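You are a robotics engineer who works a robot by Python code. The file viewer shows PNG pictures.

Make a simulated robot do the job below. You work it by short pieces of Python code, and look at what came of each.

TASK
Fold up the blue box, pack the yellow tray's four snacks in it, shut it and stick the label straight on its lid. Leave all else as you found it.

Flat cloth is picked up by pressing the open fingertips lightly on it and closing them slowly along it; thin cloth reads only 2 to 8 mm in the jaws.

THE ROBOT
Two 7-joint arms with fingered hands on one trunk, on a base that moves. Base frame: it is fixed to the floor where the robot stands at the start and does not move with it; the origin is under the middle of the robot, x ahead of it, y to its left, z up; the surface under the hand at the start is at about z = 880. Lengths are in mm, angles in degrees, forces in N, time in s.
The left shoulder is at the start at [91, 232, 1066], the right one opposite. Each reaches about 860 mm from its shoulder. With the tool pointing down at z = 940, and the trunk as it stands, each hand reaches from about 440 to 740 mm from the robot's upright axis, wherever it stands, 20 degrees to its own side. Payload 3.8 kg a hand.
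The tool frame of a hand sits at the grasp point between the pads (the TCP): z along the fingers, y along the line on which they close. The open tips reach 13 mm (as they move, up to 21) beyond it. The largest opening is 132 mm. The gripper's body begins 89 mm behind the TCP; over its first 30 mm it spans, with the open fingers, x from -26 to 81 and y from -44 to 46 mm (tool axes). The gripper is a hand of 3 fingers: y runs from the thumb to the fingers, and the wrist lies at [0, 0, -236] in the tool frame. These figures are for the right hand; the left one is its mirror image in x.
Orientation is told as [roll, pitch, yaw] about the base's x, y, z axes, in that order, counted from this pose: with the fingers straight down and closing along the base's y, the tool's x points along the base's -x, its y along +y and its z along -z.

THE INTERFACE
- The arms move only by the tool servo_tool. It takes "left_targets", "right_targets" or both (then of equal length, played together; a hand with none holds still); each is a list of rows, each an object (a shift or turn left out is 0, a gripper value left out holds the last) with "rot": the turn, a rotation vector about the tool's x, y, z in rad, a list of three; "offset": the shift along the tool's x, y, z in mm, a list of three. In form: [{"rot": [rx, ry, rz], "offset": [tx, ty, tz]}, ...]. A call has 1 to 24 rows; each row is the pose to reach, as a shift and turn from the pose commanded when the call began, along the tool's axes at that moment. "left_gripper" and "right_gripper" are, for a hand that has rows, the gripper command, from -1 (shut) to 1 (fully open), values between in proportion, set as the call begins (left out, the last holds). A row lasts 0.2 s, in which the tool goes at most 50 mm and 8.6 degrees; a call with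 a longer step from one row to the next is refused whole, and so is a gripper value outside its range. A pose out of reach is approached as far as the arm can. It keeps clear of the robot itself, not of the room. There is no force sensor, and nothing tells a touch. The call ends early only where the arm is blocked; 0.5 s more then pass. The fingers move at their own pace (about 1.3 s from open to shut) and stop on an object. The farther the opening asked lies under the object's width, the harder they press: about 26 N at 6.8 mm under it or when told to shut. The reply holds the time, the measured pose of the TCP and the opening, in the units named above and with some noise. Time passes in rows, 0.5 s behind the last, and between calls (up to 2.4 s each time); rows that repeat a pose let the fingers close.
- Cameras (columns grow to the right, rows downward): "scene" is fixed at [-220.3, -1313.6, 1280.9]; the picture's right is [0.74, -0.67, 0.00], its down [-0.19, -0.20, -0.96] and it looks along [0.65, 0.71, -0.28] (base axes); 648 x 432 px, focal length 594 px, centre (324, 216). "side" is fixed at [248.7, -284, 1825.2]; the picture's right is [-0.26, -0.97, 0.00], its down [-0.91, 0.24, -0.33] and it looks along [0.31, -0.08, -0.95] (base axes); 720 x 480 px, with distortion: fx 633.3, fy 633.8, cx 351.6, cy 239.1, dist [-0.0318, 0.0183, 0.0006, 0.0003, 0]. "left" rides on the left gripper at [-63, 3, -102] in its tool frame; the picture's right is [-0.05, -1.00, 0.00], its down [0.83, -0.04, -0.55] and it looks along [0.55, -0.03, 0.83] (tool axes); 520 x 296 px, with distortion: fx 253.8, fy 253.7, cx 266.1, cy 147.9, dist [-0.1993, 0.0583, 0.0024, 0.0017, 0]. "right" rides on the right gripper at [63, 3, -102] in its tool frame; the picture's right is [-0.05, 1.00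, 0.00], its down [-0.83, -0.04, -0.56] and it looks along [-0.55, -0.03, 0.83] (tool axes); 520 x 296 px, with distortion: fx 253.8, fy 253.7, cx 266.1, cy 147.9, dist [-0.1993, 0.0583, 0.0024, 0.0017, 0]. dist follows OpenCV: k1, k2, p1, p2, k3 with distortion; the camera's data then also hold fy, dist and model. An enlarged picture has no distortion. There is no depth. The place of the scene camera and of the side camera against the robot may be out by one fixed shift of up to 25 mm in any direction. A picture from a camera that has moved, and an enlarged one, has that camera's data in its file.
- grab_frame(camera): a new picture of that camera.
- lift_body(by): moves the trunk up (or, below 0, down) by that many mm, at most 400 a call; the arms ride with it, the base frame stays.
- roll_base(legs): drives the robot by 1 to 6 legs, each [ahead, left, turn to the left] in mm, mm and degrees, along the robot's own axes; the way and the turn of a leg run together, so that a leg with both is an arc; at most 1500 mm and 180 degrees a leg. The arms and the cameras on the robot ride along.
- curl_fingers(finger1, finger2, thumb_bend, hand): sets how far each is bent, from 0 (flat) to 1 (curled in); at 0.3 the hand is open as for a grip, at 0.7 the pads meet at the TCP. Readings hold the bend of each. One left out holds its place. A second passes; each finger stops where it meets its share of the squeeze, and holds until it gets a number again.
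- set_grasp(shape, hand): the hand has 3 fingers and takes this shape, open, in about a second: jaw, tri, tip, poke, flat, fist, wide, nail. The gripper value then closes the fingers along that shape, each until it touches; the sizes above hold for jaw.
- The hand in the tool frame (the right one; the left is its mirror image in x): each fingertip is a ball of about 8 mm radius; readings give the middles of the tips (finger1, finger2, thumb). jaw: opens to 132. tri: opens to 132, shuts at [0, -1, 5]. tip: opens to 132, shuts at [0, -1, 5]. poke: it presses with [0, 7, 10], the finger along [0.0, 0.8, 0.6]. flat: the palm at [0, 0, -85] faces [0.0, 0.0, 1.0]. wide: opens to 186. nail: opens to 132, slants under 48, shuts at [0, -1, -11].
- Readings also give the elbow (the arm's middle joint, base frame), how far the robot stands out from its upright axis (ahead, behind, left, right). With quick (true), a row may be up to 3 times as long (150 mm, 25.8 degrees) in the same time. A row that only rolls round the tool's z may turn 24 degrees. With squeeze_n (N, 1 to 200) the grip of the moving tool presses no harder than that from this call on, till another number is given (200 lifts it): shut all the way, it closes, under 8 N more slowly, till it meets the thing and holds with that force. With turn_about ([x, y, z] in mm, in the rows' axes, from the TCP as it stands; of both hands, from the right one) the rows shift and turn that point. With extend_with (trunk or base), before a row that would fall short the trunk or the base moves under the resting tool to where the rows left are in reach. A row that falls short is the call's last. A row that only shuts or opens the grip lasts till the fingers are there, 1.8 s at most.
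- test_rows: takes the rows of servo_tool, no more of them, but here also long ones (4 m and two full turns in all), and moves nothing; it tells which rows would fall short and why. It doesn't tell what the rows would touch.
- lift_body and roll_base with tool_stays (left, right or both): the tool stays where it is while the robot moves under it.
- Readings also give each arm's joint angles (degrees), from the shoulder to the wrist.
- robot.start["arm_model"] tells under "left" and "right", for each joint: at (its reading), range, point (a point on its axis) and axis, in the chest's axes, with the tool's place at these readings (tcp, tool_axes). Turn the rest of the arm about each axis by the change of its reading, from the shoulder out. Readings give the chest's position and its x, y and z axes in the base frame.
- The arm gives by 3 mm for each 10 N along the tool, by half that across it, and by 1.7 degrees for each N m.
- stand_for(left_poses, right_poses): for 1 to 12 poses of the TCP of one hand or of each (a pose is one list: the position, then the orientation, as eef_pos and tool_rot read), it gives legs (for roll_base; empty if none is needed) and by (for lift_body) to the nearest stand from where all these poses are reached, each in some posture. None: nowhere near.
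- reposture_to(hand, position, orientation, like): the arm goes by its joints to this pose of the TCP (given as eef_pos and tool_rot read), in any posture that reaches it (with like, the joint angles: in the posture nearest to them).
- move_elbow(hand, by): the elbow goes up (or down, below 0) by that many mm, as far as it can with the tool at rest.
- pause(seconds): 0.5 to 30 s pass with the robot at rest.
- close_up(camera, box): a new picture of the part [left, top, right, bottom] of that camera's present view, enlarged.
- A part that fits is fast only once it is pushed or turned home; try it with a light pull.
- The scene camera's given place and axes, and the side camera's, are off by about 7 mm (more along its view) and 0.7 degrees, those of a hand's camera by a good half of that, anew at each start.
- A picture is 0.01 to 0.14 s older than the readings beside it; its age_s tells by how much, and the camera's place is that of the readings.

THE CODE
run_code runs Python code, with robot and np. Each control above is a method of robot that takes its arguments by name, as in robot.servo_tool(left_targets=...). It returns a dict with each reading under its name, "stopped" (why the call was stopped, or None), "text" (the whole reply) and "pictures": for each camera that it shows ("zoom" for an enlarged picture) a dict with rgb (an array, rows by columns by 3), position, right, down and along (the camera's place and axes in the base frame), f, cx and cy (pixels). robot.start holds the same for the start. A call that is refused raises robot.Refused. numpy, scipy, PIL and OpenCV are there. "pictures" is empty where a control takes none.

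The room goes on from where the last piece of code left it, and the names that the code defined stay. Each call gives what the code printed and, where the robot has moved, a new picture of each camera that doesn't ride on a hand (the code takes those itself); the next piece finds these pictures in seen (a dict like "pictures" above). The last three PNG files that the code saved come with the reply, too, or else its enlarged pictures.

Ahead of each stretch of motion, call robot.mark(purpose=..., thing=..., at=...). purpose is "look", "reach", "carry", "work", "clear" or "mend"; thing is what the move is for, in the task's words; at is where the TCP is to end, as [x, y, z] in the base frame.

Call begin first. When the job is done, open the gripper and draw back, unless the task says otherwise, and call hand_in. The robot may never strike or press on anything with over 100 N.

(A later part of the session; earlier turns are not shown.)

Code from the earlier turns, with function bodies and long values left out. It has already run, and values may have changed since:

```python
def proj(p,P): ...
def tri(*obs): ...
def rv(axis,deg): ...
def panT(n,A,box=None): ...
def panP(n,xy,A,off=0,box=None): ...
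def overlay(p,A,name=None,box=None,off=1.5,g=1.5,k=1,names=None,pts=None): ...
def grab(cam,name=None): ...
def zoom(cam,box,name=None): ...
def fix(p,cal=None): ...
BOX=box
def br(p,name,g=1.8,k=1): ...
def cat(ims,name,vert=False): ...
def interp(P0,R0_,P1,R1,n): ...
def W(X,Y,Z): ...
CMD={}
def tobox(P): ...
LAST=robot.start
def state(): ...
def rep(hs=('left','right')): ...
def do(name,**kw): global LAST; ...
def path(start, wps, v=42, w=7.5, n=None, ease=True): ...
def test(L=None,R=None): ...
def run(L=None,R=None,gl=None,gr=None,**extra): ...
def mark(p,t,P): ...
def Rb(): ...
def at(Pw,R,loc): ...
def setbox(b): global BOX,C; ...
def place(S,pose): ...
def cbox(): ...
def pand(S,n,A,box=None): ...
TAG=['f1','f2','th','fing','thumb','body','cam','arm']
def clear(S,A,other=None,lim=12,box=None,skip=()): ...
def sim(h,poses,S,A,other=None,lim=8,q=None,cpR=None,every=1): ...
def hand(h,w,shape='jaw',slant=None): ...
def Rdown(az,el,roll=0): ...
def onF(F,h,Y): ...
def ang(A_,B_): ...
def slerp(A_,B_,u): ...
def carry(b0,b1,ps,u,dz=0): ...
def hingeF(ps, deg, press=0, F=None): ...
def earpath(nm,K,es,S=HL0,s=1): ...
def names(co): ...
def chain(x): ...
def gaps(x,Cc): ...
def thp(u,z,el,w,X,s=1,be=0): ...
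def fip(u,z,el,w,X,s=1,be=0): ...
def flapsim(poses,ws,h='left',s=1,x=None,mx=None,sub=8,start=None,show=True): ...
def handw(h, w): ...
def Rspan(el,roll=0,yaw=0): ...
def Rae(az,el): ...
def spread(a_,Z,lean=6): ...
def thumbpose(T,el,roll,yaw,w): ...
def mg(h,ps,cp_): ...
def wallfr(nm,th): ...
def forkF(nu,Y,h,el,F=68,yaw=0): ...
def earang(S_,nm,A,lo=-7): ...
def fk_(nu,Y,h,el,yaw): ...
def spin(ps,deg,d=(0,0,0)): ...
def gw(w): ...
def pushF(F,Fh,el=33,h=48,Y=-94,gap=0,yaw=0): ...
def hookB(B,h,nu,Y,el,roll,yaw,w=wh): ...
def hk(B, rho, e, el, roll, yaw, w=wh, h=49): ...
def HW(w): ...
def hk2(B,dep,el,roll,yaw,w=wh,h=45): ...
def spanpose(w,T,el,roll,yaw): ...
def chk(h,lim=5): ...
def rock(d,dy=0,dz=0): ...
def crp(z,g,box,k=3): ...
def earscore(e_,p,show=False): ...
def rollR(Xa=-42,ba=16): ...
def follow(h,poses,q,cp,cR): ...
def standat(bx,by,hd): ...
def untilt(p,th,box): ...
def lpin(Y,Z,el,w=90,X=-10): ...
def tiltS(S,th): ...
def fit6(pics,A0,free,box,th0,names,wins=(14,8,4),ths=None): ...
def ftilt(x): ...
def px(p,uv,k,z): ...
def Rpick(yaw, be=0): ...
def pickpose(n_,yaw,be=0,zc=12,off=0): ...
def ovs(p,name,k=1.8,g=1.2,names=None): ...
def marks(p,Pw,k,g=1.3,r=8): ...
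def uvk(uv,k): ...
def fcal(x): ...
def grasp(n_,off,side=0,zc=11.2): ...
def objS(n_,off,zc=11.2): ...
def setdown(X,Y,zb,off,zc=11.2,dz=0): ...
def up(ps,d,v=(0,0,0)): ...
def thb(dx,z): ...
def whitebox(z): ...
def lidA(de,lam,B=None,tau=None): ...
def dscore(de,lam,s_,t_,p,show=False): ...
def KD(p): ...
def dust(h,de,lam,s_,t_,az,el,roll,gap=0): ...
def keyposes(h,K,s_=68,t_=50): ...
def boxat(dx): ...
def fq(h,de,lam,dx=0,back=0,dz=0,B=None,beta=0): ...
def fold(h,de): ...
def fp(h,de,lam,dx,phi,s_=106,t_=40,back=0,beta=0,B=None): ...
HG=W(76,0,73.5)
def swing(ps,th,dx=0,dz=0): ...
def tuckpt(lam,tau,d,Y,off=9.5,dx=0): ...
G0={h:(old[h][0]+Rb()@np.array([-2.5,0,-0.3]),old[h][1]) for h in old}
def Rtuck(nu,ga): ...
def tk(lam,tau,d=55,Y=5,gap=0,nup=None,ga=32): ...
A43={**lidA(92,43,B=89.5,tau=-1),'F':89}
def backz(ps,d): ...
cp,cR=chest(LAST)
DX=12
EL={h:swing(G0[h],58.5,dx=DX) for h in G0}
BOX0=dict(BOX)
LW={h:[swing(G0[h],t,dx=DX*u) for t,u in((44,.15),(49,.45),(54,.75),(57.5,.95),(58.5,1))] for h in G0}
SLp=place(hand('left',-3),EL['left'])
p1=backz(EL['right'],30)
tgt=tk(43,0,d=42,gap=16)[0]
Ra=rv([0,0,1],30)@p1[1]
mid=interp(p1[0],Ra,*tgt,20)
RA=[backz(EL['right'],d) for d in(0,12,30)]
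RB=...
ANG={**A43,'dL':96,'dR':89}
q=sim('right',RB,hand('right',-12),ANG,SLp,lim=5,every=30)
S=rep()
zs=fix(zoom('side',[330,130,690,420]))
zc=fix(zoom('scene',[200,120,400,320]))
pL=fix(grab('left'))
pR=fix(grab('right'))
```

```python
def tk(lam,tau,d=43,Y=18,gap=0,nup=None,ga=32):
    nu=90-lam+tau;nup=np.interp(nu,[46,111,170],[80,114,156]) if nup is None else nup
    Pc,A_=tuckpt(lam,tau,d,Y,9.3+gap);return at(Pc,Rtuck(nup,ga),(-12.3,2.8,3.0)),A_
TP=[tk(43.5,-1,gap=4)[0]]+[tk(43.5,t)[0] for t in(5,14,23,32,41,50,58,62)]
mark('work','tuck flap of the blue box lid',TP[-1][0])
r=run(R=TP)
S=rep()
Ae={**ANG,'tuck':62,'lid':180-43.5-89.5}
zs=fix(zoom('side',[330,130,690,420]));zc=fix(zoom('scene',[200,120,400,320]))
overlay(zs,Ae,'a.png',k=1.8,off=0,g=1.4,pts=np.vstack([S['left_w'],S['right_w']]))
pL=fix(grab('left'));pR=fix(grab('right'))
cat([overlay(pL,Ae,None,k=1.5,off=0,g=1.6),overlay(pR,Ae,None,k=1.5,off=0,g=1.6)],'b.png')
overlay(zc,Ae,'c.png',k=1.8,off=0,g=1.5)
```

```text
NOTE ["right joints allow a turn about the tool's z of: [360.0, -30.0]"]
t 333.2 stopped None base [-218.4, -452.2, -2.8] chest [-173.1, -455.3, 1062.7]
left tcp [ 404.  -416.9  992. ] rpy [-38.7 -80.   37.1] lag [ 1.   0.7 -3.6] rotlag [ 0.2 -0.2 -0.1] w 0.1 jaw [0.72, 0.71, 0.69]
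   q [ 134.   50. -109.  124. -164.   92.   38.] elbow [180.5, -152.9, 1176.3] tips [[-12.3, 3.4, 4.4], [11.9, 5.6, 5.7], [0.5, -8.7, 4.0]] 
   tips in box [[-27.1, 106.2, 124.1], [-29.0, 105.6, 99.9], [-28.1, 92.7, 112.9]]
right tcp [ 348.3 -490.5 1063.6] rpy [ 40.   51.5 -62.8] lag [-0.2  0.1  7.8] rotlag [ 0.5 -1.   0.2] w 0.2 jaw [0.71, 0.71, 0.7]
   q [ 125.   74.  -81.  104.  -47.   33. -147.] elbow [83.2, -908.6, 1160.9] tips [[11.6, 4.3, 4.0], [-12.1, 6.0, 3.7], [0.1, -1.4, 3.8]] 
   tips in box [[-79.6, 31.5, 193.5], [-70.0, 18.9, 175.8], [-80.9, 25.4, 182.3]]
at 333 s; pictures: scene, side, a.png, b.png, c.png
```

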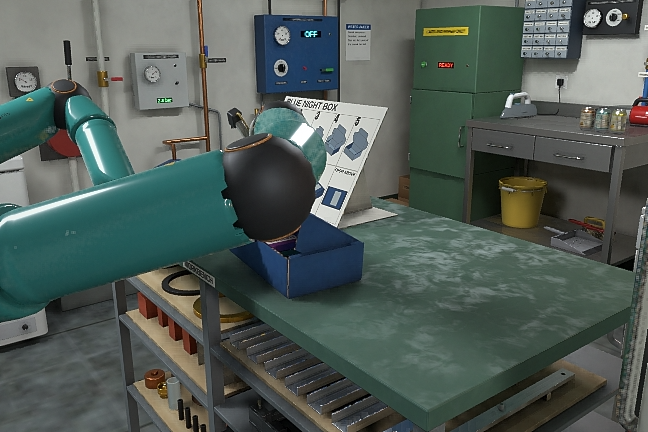

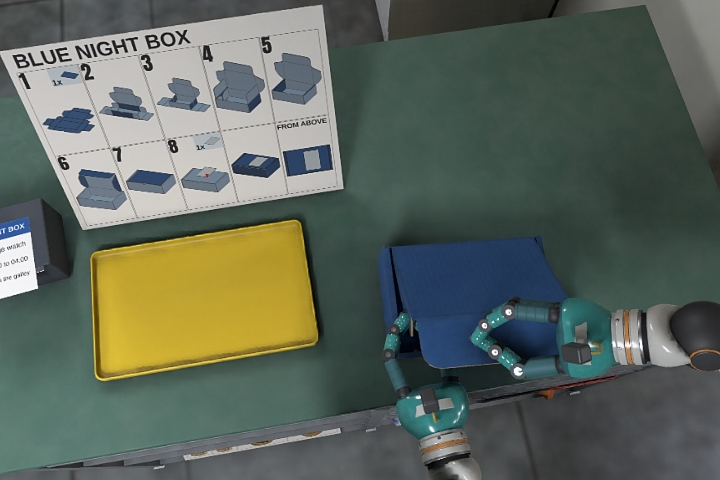

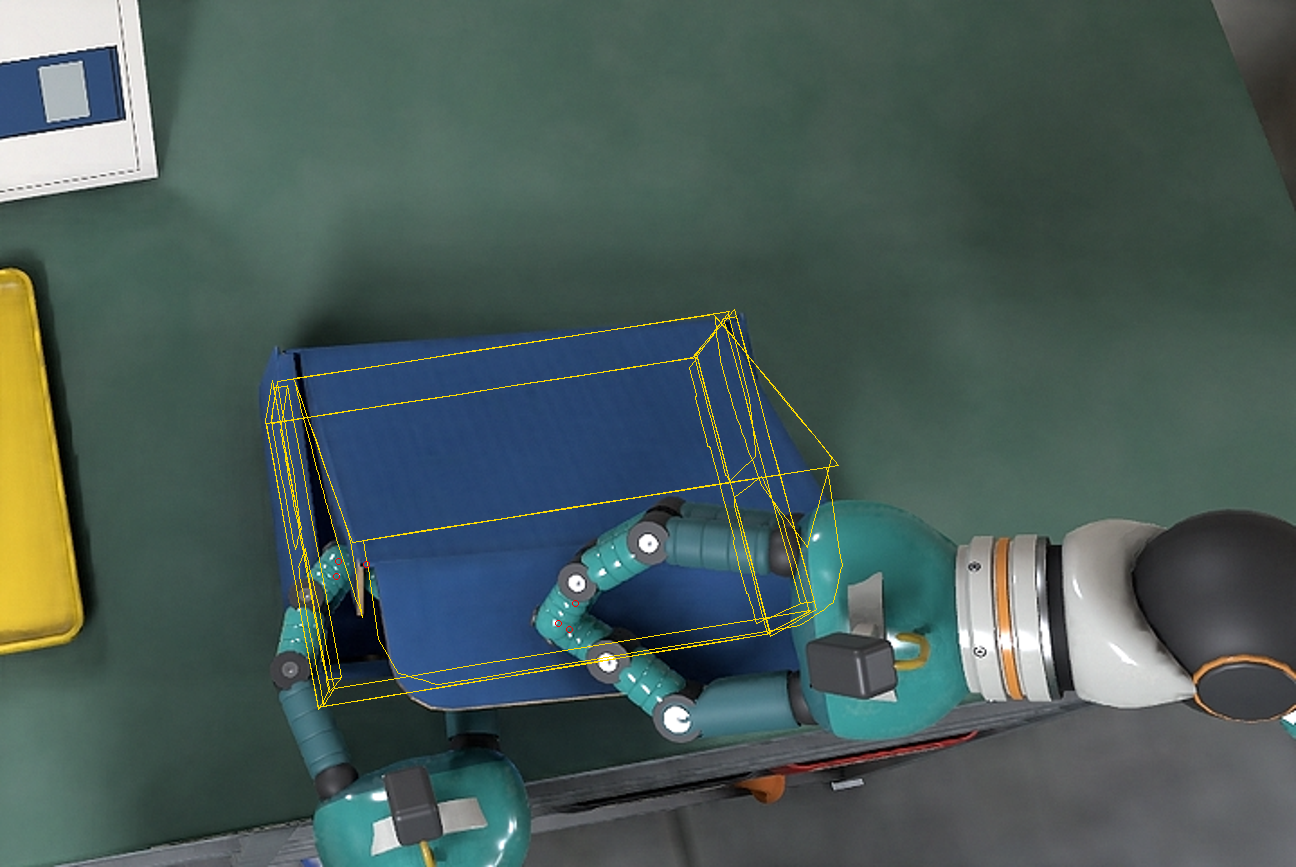

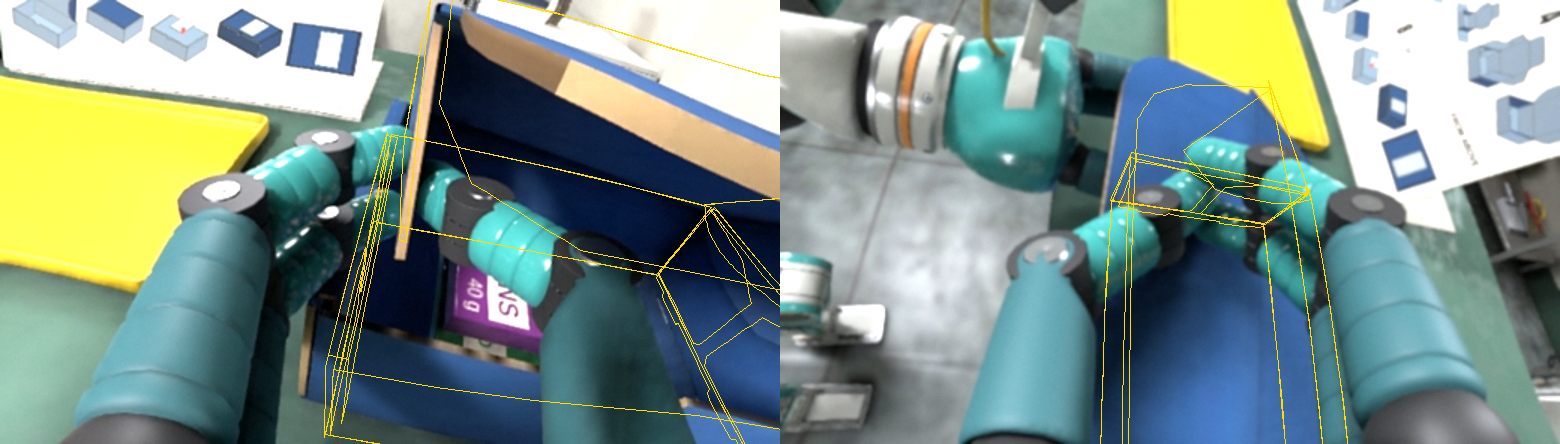

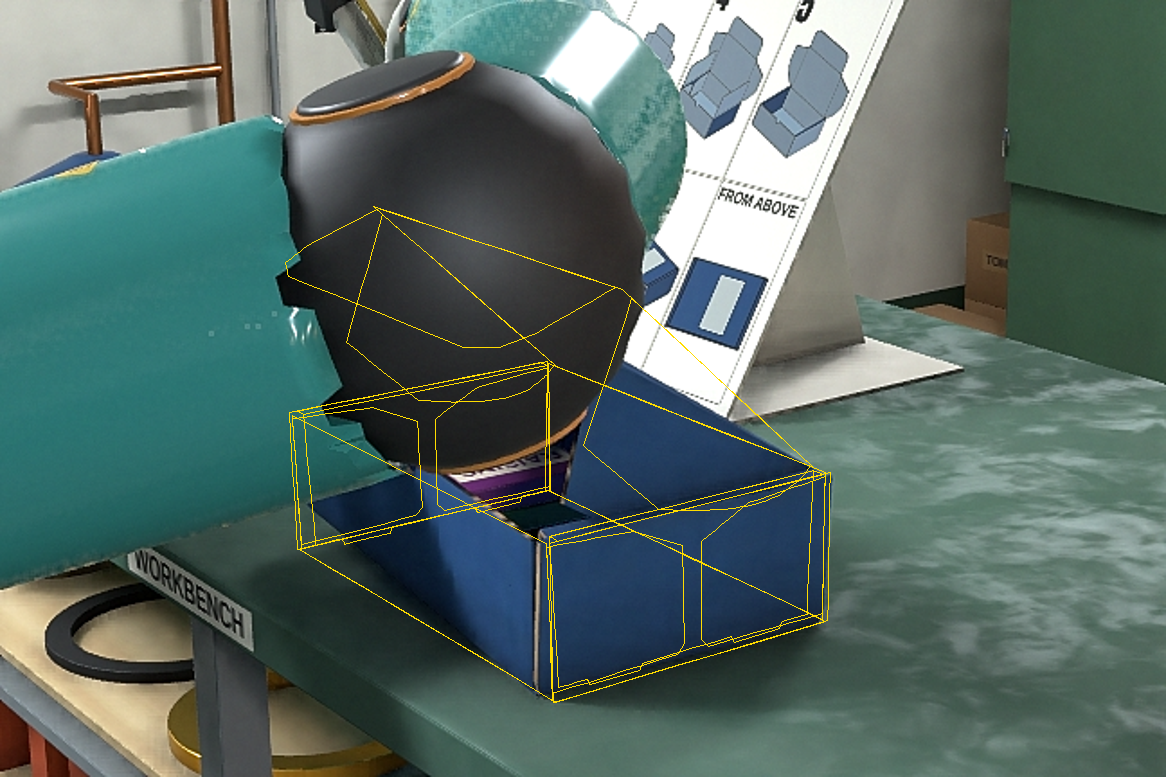

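```python
r=do('pause',seconds=0.5)
S=rep()
zs=fix(zoom('side',[360,220,620,400]));zc=fix(zoom('scene',[215,190,385,310]))
pL=fix(grab('left'));pR=fix(grab('right'))
br(zs,'a.png',1.7,2)
cat([br(pL,None,1.7,2.6),br(pR,None,1.5,2.6)],'b.png',True)
br(zc,'c.png',1.9,2)
```

```text
t 334.0 stopped None base [-218.4, -452.2, -2.8] chest [-173.2, -455.4, 1062.7]
left tcp [ 403.9 -417.1  992.5] rpy [-38.8 -80.   37.2] lag [ 0.9  0.5 -3.1] rotlag [ 0.2 -0.2 -0.1] w 0.1 jaw [0.72, 0.71, 0.69]
   q [ 134.   50. -109.  124. -164.   92.   38.] elbow [181.5, -153.5, 1179.0] tips [[-12.3, 3.4, 4.4], [11.9, 5.6, 5.7], [0.5, -8.7, 4.0]] 
   tips in box [[-27.1, 106.0, 124.6], [-29.1, 105.4, 100.4], [-28.1, 92.5, 113.4]]
right tcp [ 348.2 -490.6 1063.3] rpy [ 39.9  51.5 -62.9] lag [-0.3  0.   7.5] rotlag [ 0.5 -0.9  0.1] w 0.2 jaw [0.71, 0.71, 0.7]
   q [ 125.   74.  -81.  104.  -47.   33. -147.] elbow [83.2, -908.6, 1160.9] tips [[11.6, 4.3, 4.0], [-12.1, 6.0, 3.7], [0.1, -1.4, 3.8]] 
   tips in box [[-79.6, 31.4, 193.2], [-70.1, 18.8, 175.5], [-81.0, 25.3, 182.0]]
at 334 s; pictures: scene, side, a.png, b.png, c.png
```

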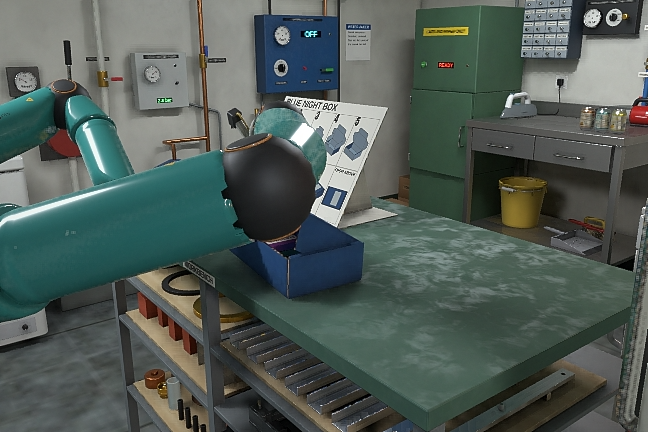

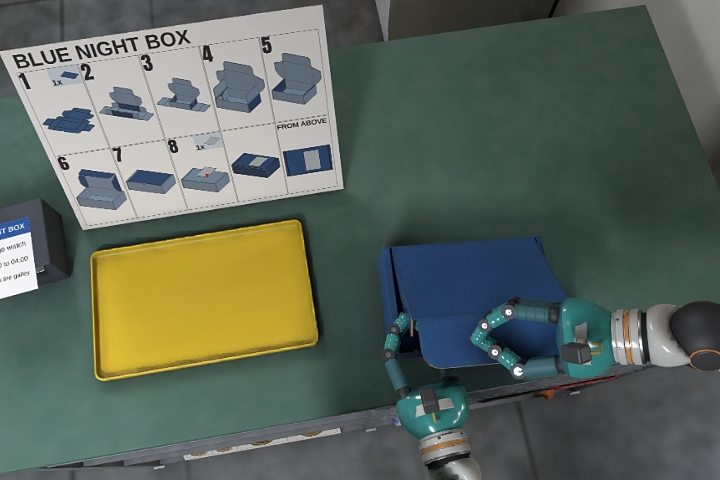

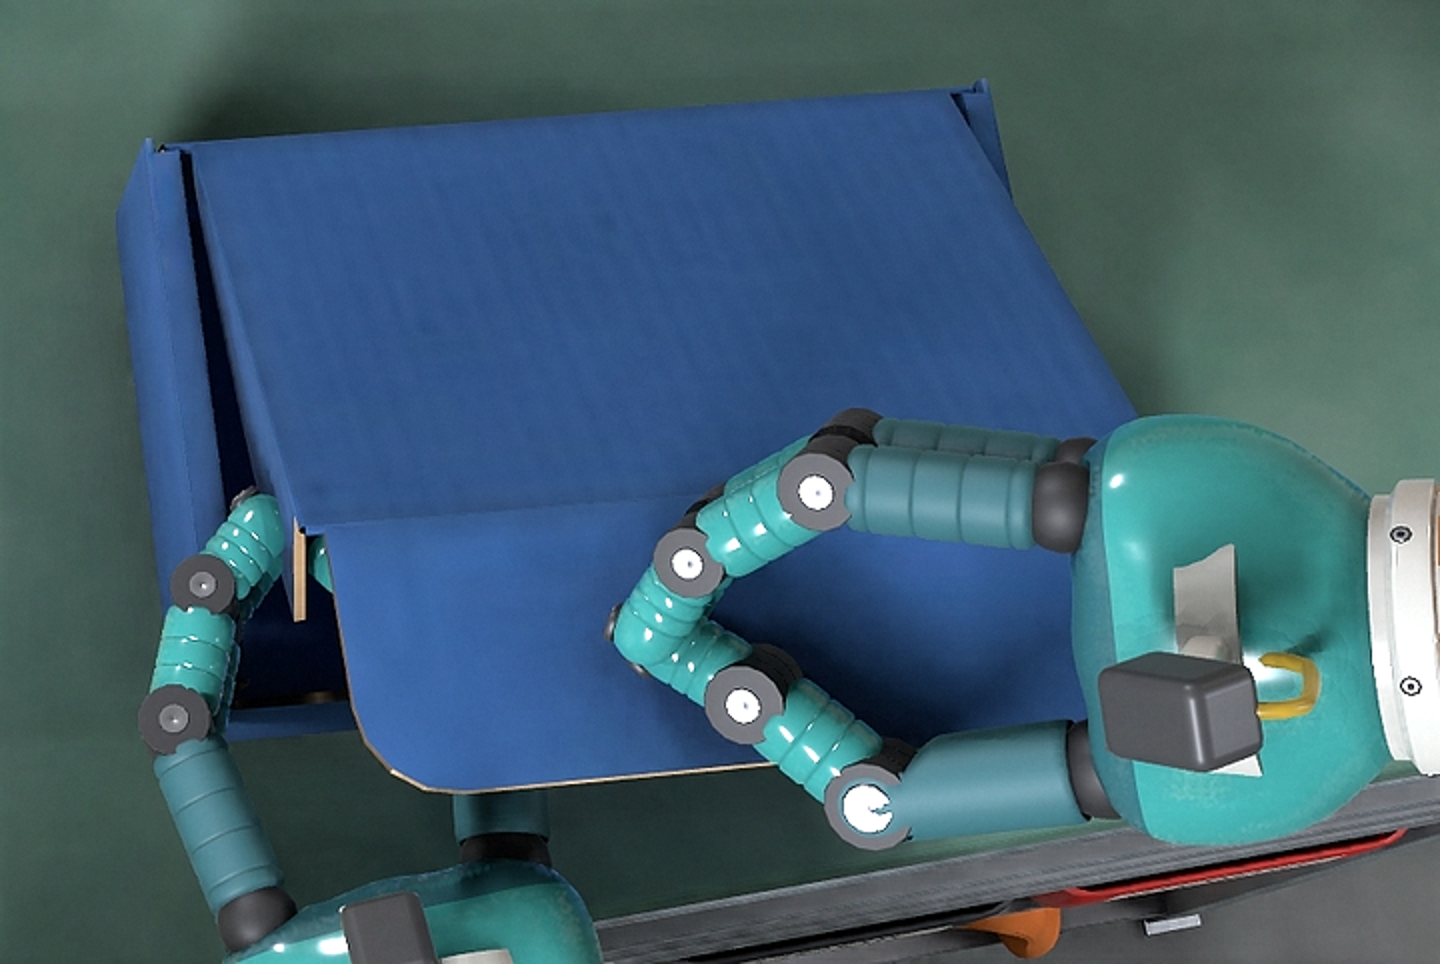

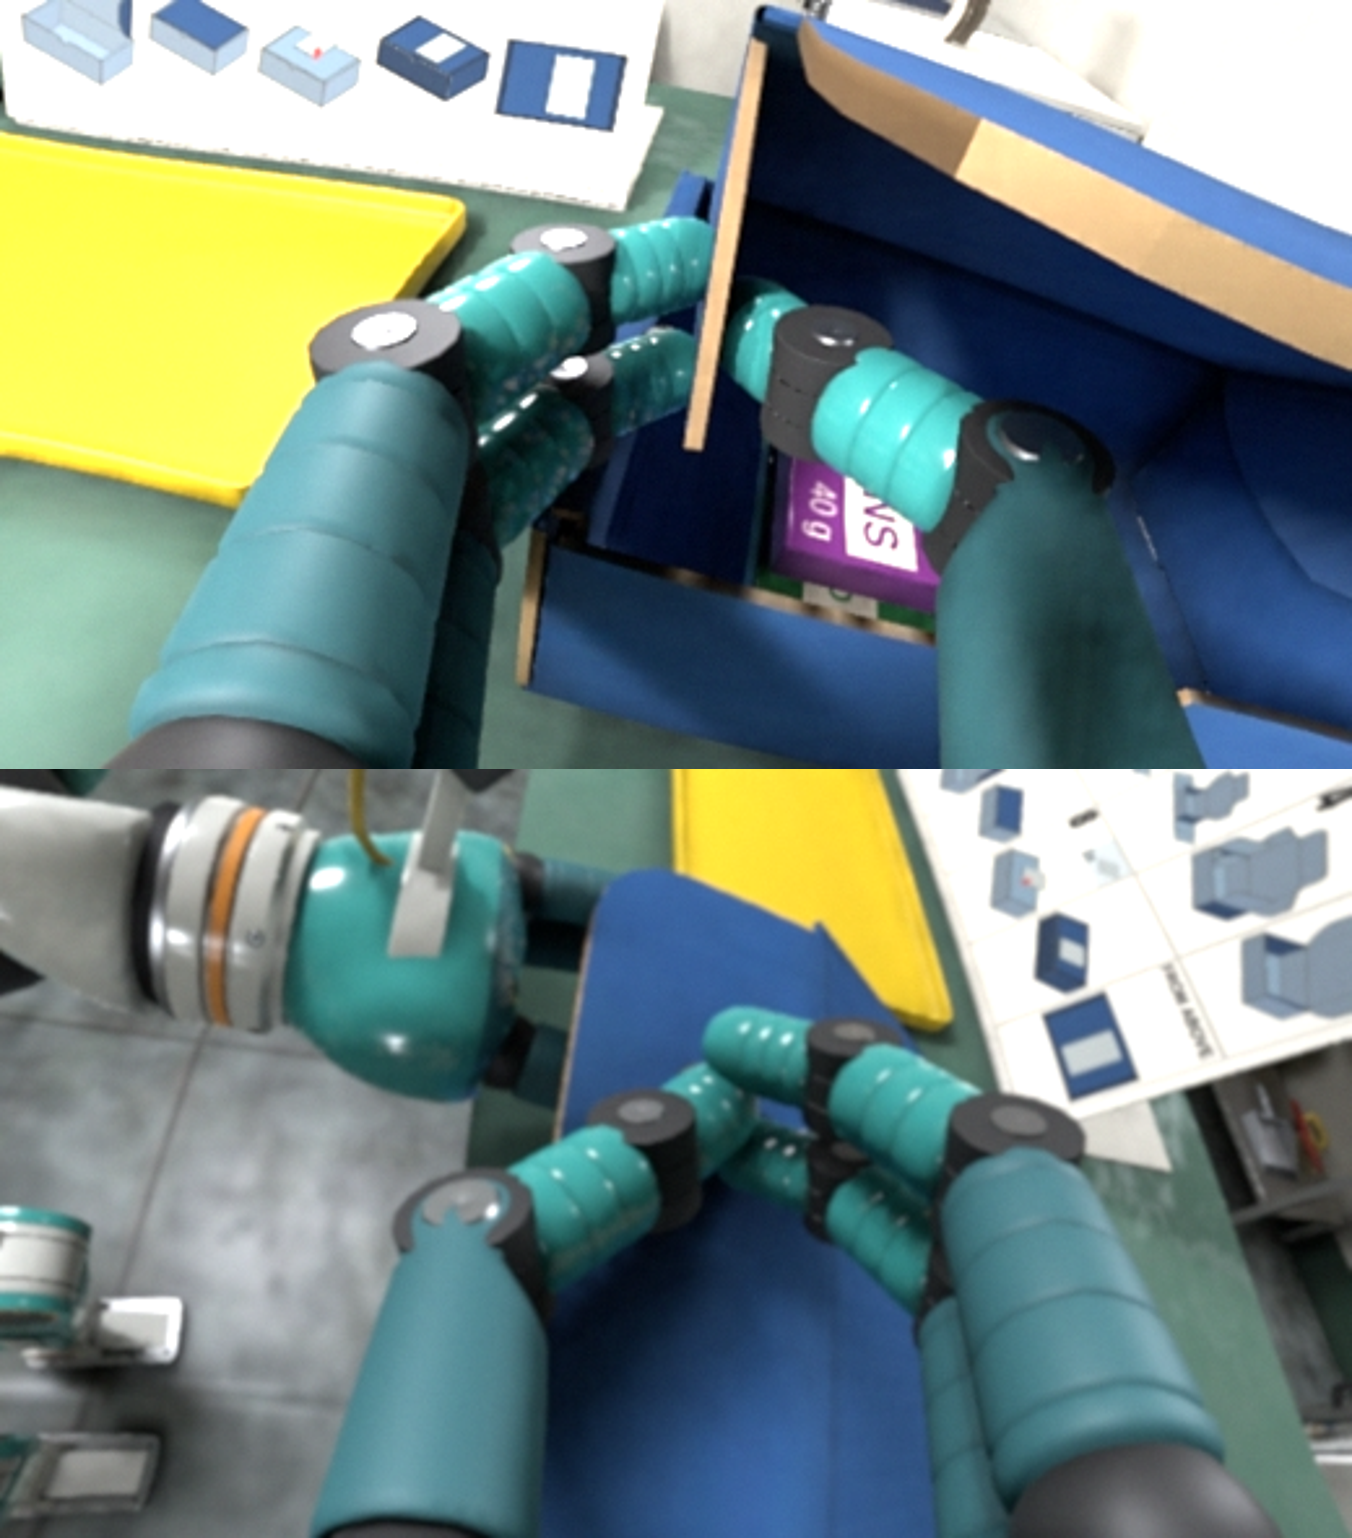

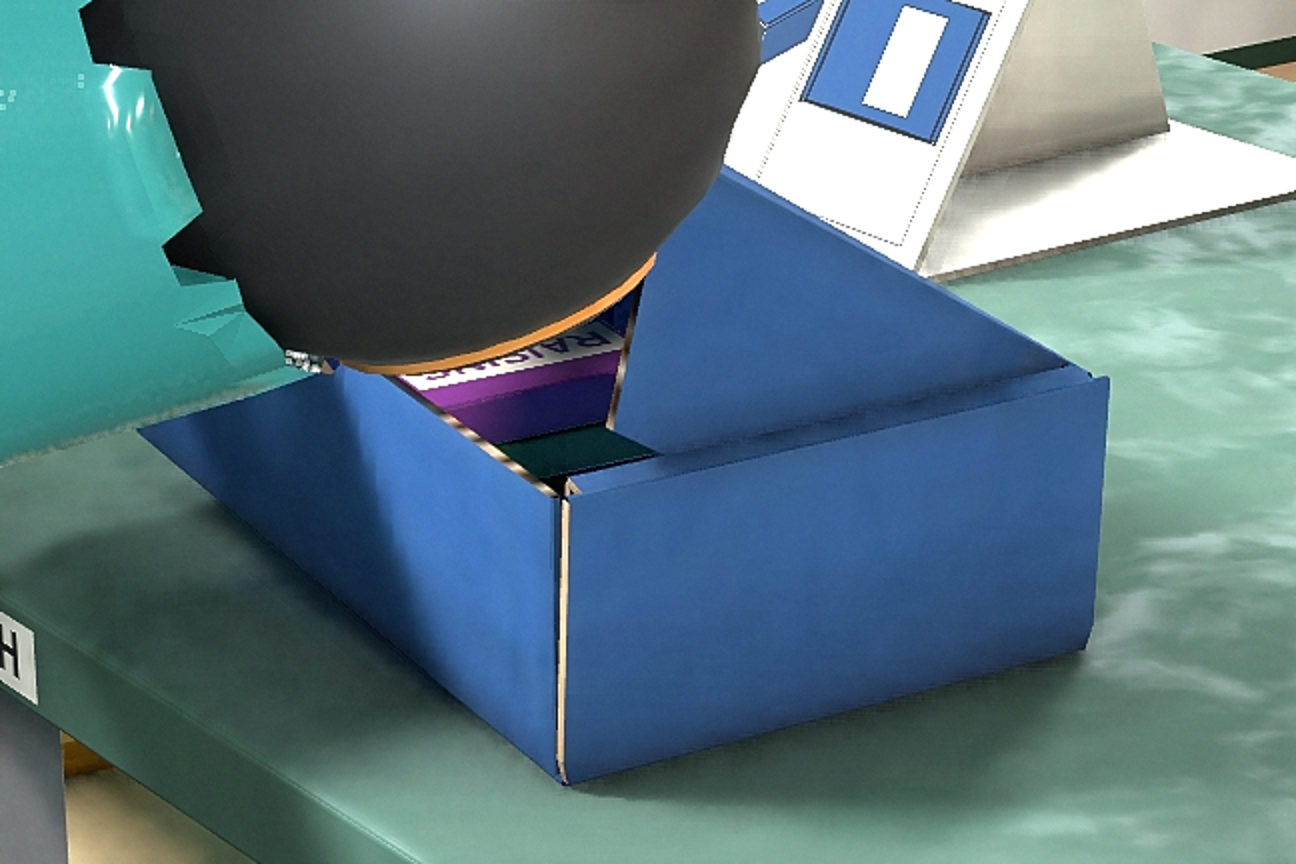

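```python
from scipy.optimize import least_squares
def fitc(obs,A0,free,tilt=True,b0=None,show=True):
    b0=b0 or cbox()
    def un(x):
        b={'c':np.array([x[0],x[1],x[2]]),'yaw':x[3],'R':rv([1,0,0],x[4])@rv([0,1,0],x[5])}
        return b,{**A0,**dict(zip(free,x[6:]))}
    x0=np.array([*b0['c'],b0['yaw'],0,0]+[A0.get(f,0) for f in free],float)
    def f(x):
        b,A=un(x);r=[]
        for p,k,n_,xy,uv,off in obs:
            P=panP(n_,xy,A,off,b);d=(P-p['position'])@p['along']
            r+=list((proj(p,P)[0]-((np.array(uv)+.5)/k-.5))*d/p['f'])
        w=np.r_[.01,.01,.02 if tilt else 5,.01,[.01 if tilt else 5]*2,[.02]*len(free)]
        return np.r_[r,(x-x0)*w]
    s=least_squares(f,x0,loss='soft_l1');b,A=un(s.x)
    if show: print('c',s.x[:3].round(1),'yaw/roll/pitch',s.x[3:6].round(1),dict(zip(free,s.x[6:].round(1))),'lam %.1f'%(180-A['B']-A['lid']),'res',np.hypot(*s.fun[:2*len(obs)].reshape(-1,2).T).round(1))
    return b,A
obs=[(zs,2,'lid',(145,105),(192,152),-1.5),(zs,2,'lid',(145,-105),(951,95),-1.5),(zs,2,'lid',(289,105),(301,527),-1.5),(zs,2,'tuck',(289,100),(326,535),-1.5),
(zs,2,'tuck',(331,100),(362,742),-1.5),(zs,2,'tuck',(346,94),(392,772),-1.5),(zs,2,'tuck',(353.5,78),(430,791),-1.5),
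(zs,2,'oL',(75.3,187),(148,139),-1.5),(zs,2,'oL',(75.3,115.5),(117,207),-1.5),(zs,2,'oR',(75.3,-187),(986,79),-1.5),(zs,2,'oR',(75.3,-115.5),(1012,195),-1.5),
(zc,2,'oR',(-75.3,-115.5),(567,785),-1.5),(zc,2,'oR',(-75.3,-187),(568,497),-1.5),(zc,2,'oR',(75.3,-187),(1109,378),-1.5),(zc,2,'oR',(75.3,-115.5),(1086,648),-1.5),(zc,2,'F',(-74,113),(137,430),-1.5),
(pL,2.6,'tuck',(353.5,78),(970,148),0),(pL,2.6,'F',(-144.5,113),(545,527),0),(pL,2.6,'dL',(261,166),(693,448),0),(pL,2.6,'lid',(289,105),(762,10),0)]
bt,At=fitc(obs,{**ANG,'lid':58,'tuck':35},['lid','tuck','dL','F','B'])
overlay(zs,At,'a.png',k=2,off=0,g=1.5,box=bt)
cat([overlay(pL,At,None,k=1.5,off=0,g=1.6,box=bt),overlay(pR,At,None,k=1.5,off=0,g=1.6,box=bt)],'b.png')
S=state()
SR=place(hand('right',-8),S['right']);SL=place(hand('left',-3),S['left'])
print('R',clear(SR,At,lim=6,box=bt));print('L',clear(SL,At,lim=6,box=bt))
R_,t_=panT('tuck',At,bt);Q=(SR[:,:3]-t_)@R_-[289,0,0]
for i in np.argsort(pand(SR,'tuck',At,bt))[:10]: print(TAG[int(SR[i,4])],Q[i].round(1),SR[i,3],round(pand(SR,'tuck',At,bt)[i],1))
```

```text
c [ 431.1 -514.6  892.6] yaw/roll/pitch [-9.5  4.5 -0.6] {'lid': np.float64(52.8), 'tuck': np.float64(22.9), 'dL': np.float64(98.5), 'F': np.float64(88.1), 'B': np.float64(94.2)} lam 33.0 res [ 0.4  1.6  1.4  0.6  8.5  1.2  8.1  1.   3.1  0.8 34.   2.2  0.9  0.4  0.9  0.4 13.7  3.1  0.6  0.6]
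R tuck:f2 -3.3, tuck:thumb -2.4
L F:fing 0.9, eFL:fing 0.3, oL:f2 5.0, oL:fing -3.0, sL:f2 0.2, sL:fing -4.4, iL:f2 0.5, iL:fing -1.3, dL:th -3.6, dL:thumb -0.1
f2 [27.1 19.9 -6. ] 7.8 -3.3
thumb [58.3  9.  -9.9] 10.8 -2.4
f2 [24.4 27.2 -1.8] 2.2 -1.9
thumb [45.  21.1 -9.6] 9.200000000000001 -1.1
thumb [49.5 17.1 -9.7] 9.200000000000001 -1.0
thumb [53.9 13.  -9.8] 9.200000000000001 -0.9
thumb [ 63.1   2.5 -11.7] 11.0 -0.8
th [40.6 25.2 -9.5] 8.6 -0.6
fing [ 24.9  16.5 -10.5] 8.4 0.6
th [38.8 32.4 -4.7] 2.2 1.0
at 334 s; pictures: a.png, b.png
```

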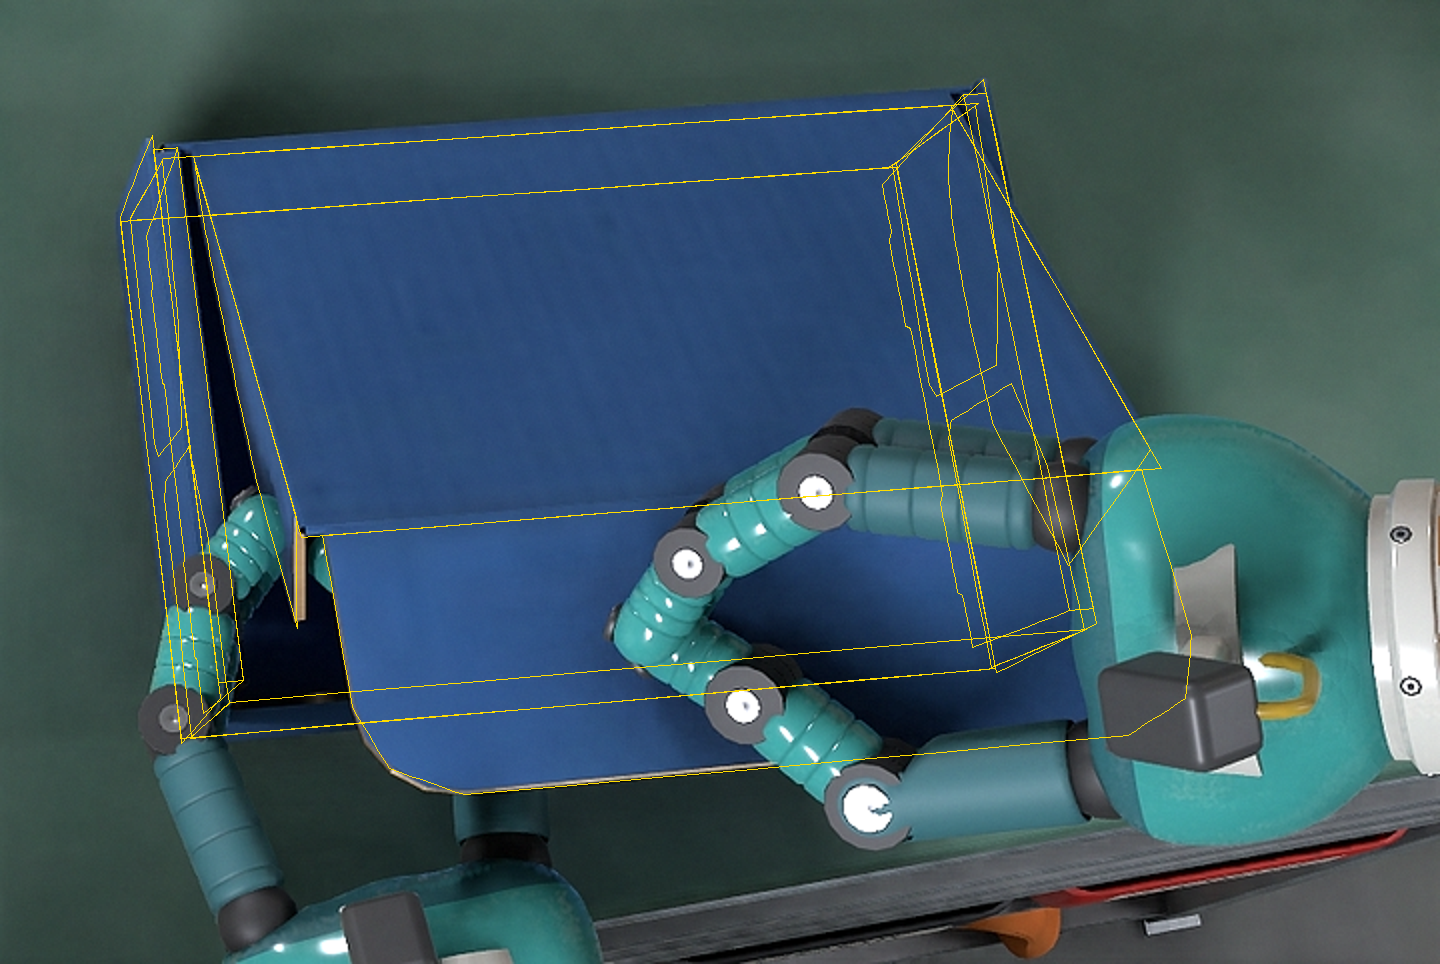

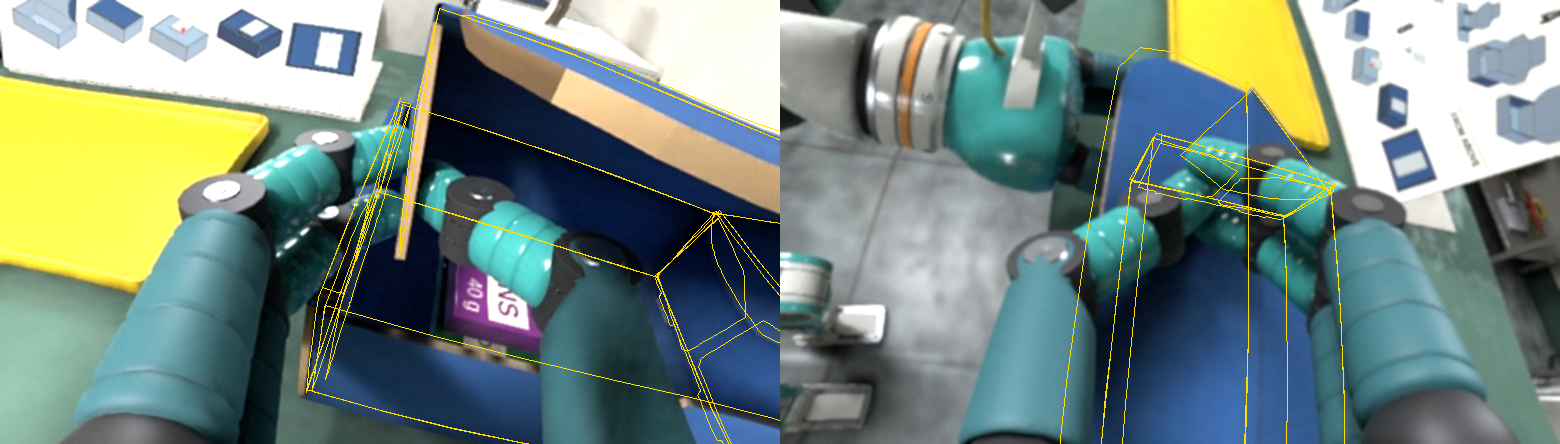

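```python
cor=[tri((zs,(430+.5)/2-.5,(791+.5)/2-.5),(pL,(970+.5)/2.6-.5,(148+.5)/2.6-.5)),tri((zs,(301+.5)/2-.5,(527+.5)/2-.5),(pL,(762+.5)/2.6-.5,(10+.5)/2.6-.5),(pR,(820+.5)/2.6-.5,(922-769+.5)/2.6-.5))]
for X_,e_ in cor: print(tobox(X_).round(1),np.round(e_,1))
obs2=[o for i,o in enumerate(obs) if i not in(4,5,6,10,16)]+[(pR,2.6,'lid',(289,105),(820,922-769),-1.5)]
bt,At=fitc(obs2,{**ANG,'lid':58,'tuck':35},['lid','dL','F','B'])
R_,t_=panT('lid',At,bt);v_=(cor[0][0]-t_)@R_-[289,0,0];print(v_,np.degrees(np.arctan2(v_[2],v_[0])),np.hypot(v_[0],v_[2]))
At['tuck']=np.degrees(np.arctan2(v_[2],v_[0]))
cat([overlay(pL,At,None,k=1.5,off=0,g=1.6,box=bt),overlay(pR,At,None,k=1.5,off=0,g=1.6,box=bt)],'b.png')
print('R',clear(SR,At,lim=6,box=bt));print('L',clear(SL,At,lim=6,box=bt))
for n_,o_ in(('tuck',289),('lid',289)):
    R_,t_=panT(n_,At,bt);Q=(SR[:,:3]-t_)@R_-[o_,0,0]
    for i in np.argsort(pand(SR,n_,At,bt))[:6]: print(n_,TAG[int(SR[i,4])],Q[i].round(1),SR[i,3],round(pand(SR,n_,At,bt)[i],1))
z3=fix(zoom('right',[200,90,400,204]));br(z3,'a.png',1.5,2.4)
```

```text
[-102.6   90.1  178.3] [4.3 4.3]
[-37.6 102.  170.1] [0.9 1.  1.3]
c [ 431.3 -514.6  892.3] yaw/roll/pitch [-9.4  4.6 -0.5] {'lid': np.float64(53.4), 'dL': np.float64(98.1), 'F': np.float64(88.2), 'B': np.float64(93.6)} lam 33.0 res [0.7 0.6 0.7 1.  1.  3.3 0.5 1.6 0.2 0.4 1.1 0.5 3.4 1.1 0.7 3.1]
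[56.2 89.8 26.4] 25.17975973352207 62.09650782136105
R tuck:f2 -2.3, tuck:thumb -0.2
L F:fing 1.0, eFL:fing 0.5, oL:f2 4.9, oL:fing -2.9, sL:f2 0.1, sL:fing -4.3, iL:f2 0.5, iL:fing -1.2, dL:th -3.7, dL:thumb -0.2
tuck f2 [28.  20.3 -7. ] 7.8 -2.3
tuck f2 [25.4 27.7 -2.7] 2.2 -1.0
tuck thumb [ 59.    9.5 -12.1] 10.8 -0.2
tuck thumb [ 45.7  21.6 -11.3] 9.200000000000001 0.6
tuck thumb [ 50.2  17.6 -11.6] 9.200000000000001 0.9
tuck th [ 41.3  25.6 -11.1] 8.6 1.0
lid fing [27.8 13.6 -4.4] 8.4 19.6
lid fing [28.1 16.9  0.6] 8.4 19.7
lid fing [ 27.3   6.8 -14.3] 10.0 20.2
lid fing [27.6 10.2 -9.3] 8.4 20.3
lid f2 [28.3 20.3  5.5] 7.8 20.8
lid f2 [24.2 27.7  8.4] 2.2 22.9
at 334 s; pictures: b.png, a.png
```

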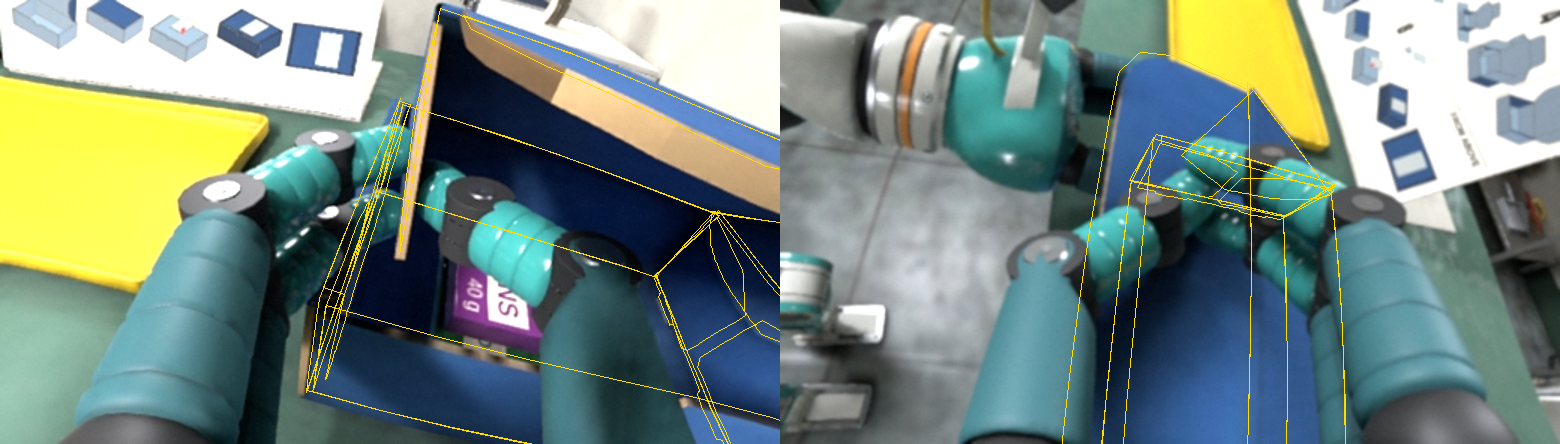

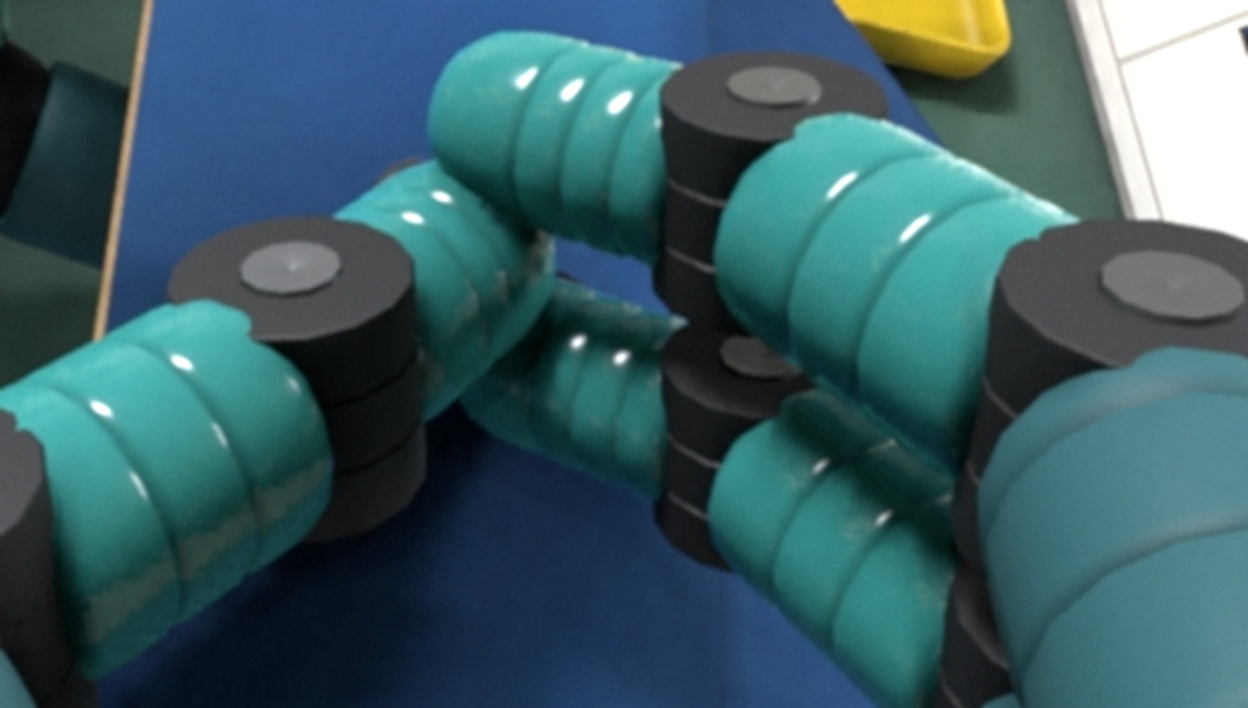

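```python
S=state()
e0=panP('floor',[0,-115.5],At,-1.5,bt);ea=bt['R']@rv([0,0,1],bt['yaw'])@np.array([1.,0,0])
Pn=e0+rv(ea,-4.0)@(S['left'][0]-e0);print((Pn-S['left'][0]).round(1),(Pn-CMD['left'][0]).round(1),e0.round(1))
Pn=Pn+[0,-1.5,0.5]
Rn=rv([0,0,1],-2.5)@CMD['left'][1]
Lp=path(CMD['left'],[(Pn,Rn)],n=3,ease=False)
mark('mend','blue box (set it flat again)',Pn)
r=run(L=Lp,R=[CMD['right']]*3)
S=rep()
zs=fix(zoom('side',[360,220,620,400]));zc=fix(zoom('scene',[215,190,385,310]))
pL=fix(grab('left'));pR=fix(grab('right'))
br(zs,'a.png',1.7,2)
cat([br(pL,None,1.7,2.6),br(pR,None,1.5,2.6)],'b.png',True)
br(zc,'c.png',1.9,2)
```

```text
[  1.1   7.1 -14.7] [  2.    7.6 -17.8] [ 412.5 -628.1  881.6]
NOTE ["left joints allow a turn about the tool's z of: [250.0, -120.0]", "right joints allow a turn about the tool's z of: [360.0, -30.0]"]
t 334.9 stopped None base [-218.4, -452.2, -2.8] chest [-173.7, -454.3, 1065.4]
left tcp [ 403.9 -413.4  977.5] rpy [-39.  -80.2  35.3] lag [-1.1 -1.9 -0.8] rotlag [ 0.3 -0.4  0.3] w 0.1 jaw [0.72, 0.71, 0.69]
   q [ 143.   45. -125.  124. -164.   87.   52.] elbow [171.8, -181.9, 1214.5] tips [[-12.3, 3.4, 4.4], [11.9, 5.6, 5.7], [0.5, -8.7, 4.0]] 
   tips in box [[-27.4, 109.5, 109.7], [-29.3, 109.0, 85.4], [-28.8, 96.0, 98.4]]
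right tcp [ 348.7 -490.4 1057.3] rpy [ 39.   51.6 -63.5] lag [0.2 0.2 1.5] rotlag [ 0.3 -0.4  0.2] w 0.2 jaw [0.71, 0.7, 0.7]
   q [ 124.   74.  -82.  104.  -47.   33. -148.] elbow [83.6, -907.3, 1160.8] tips [[12.0, 5.0, 4.5], [-11.8, 7.0, 5.0], [0.1, -1.4, 3.8]] 
   tips in box [[-78.5, 32.3, 187.5], [-68.6, 20.3, 169.4], [-80.5, 25.5, 176.0]]
at 335 s; pictures: scene, side, a.png, b.png, c.png
```

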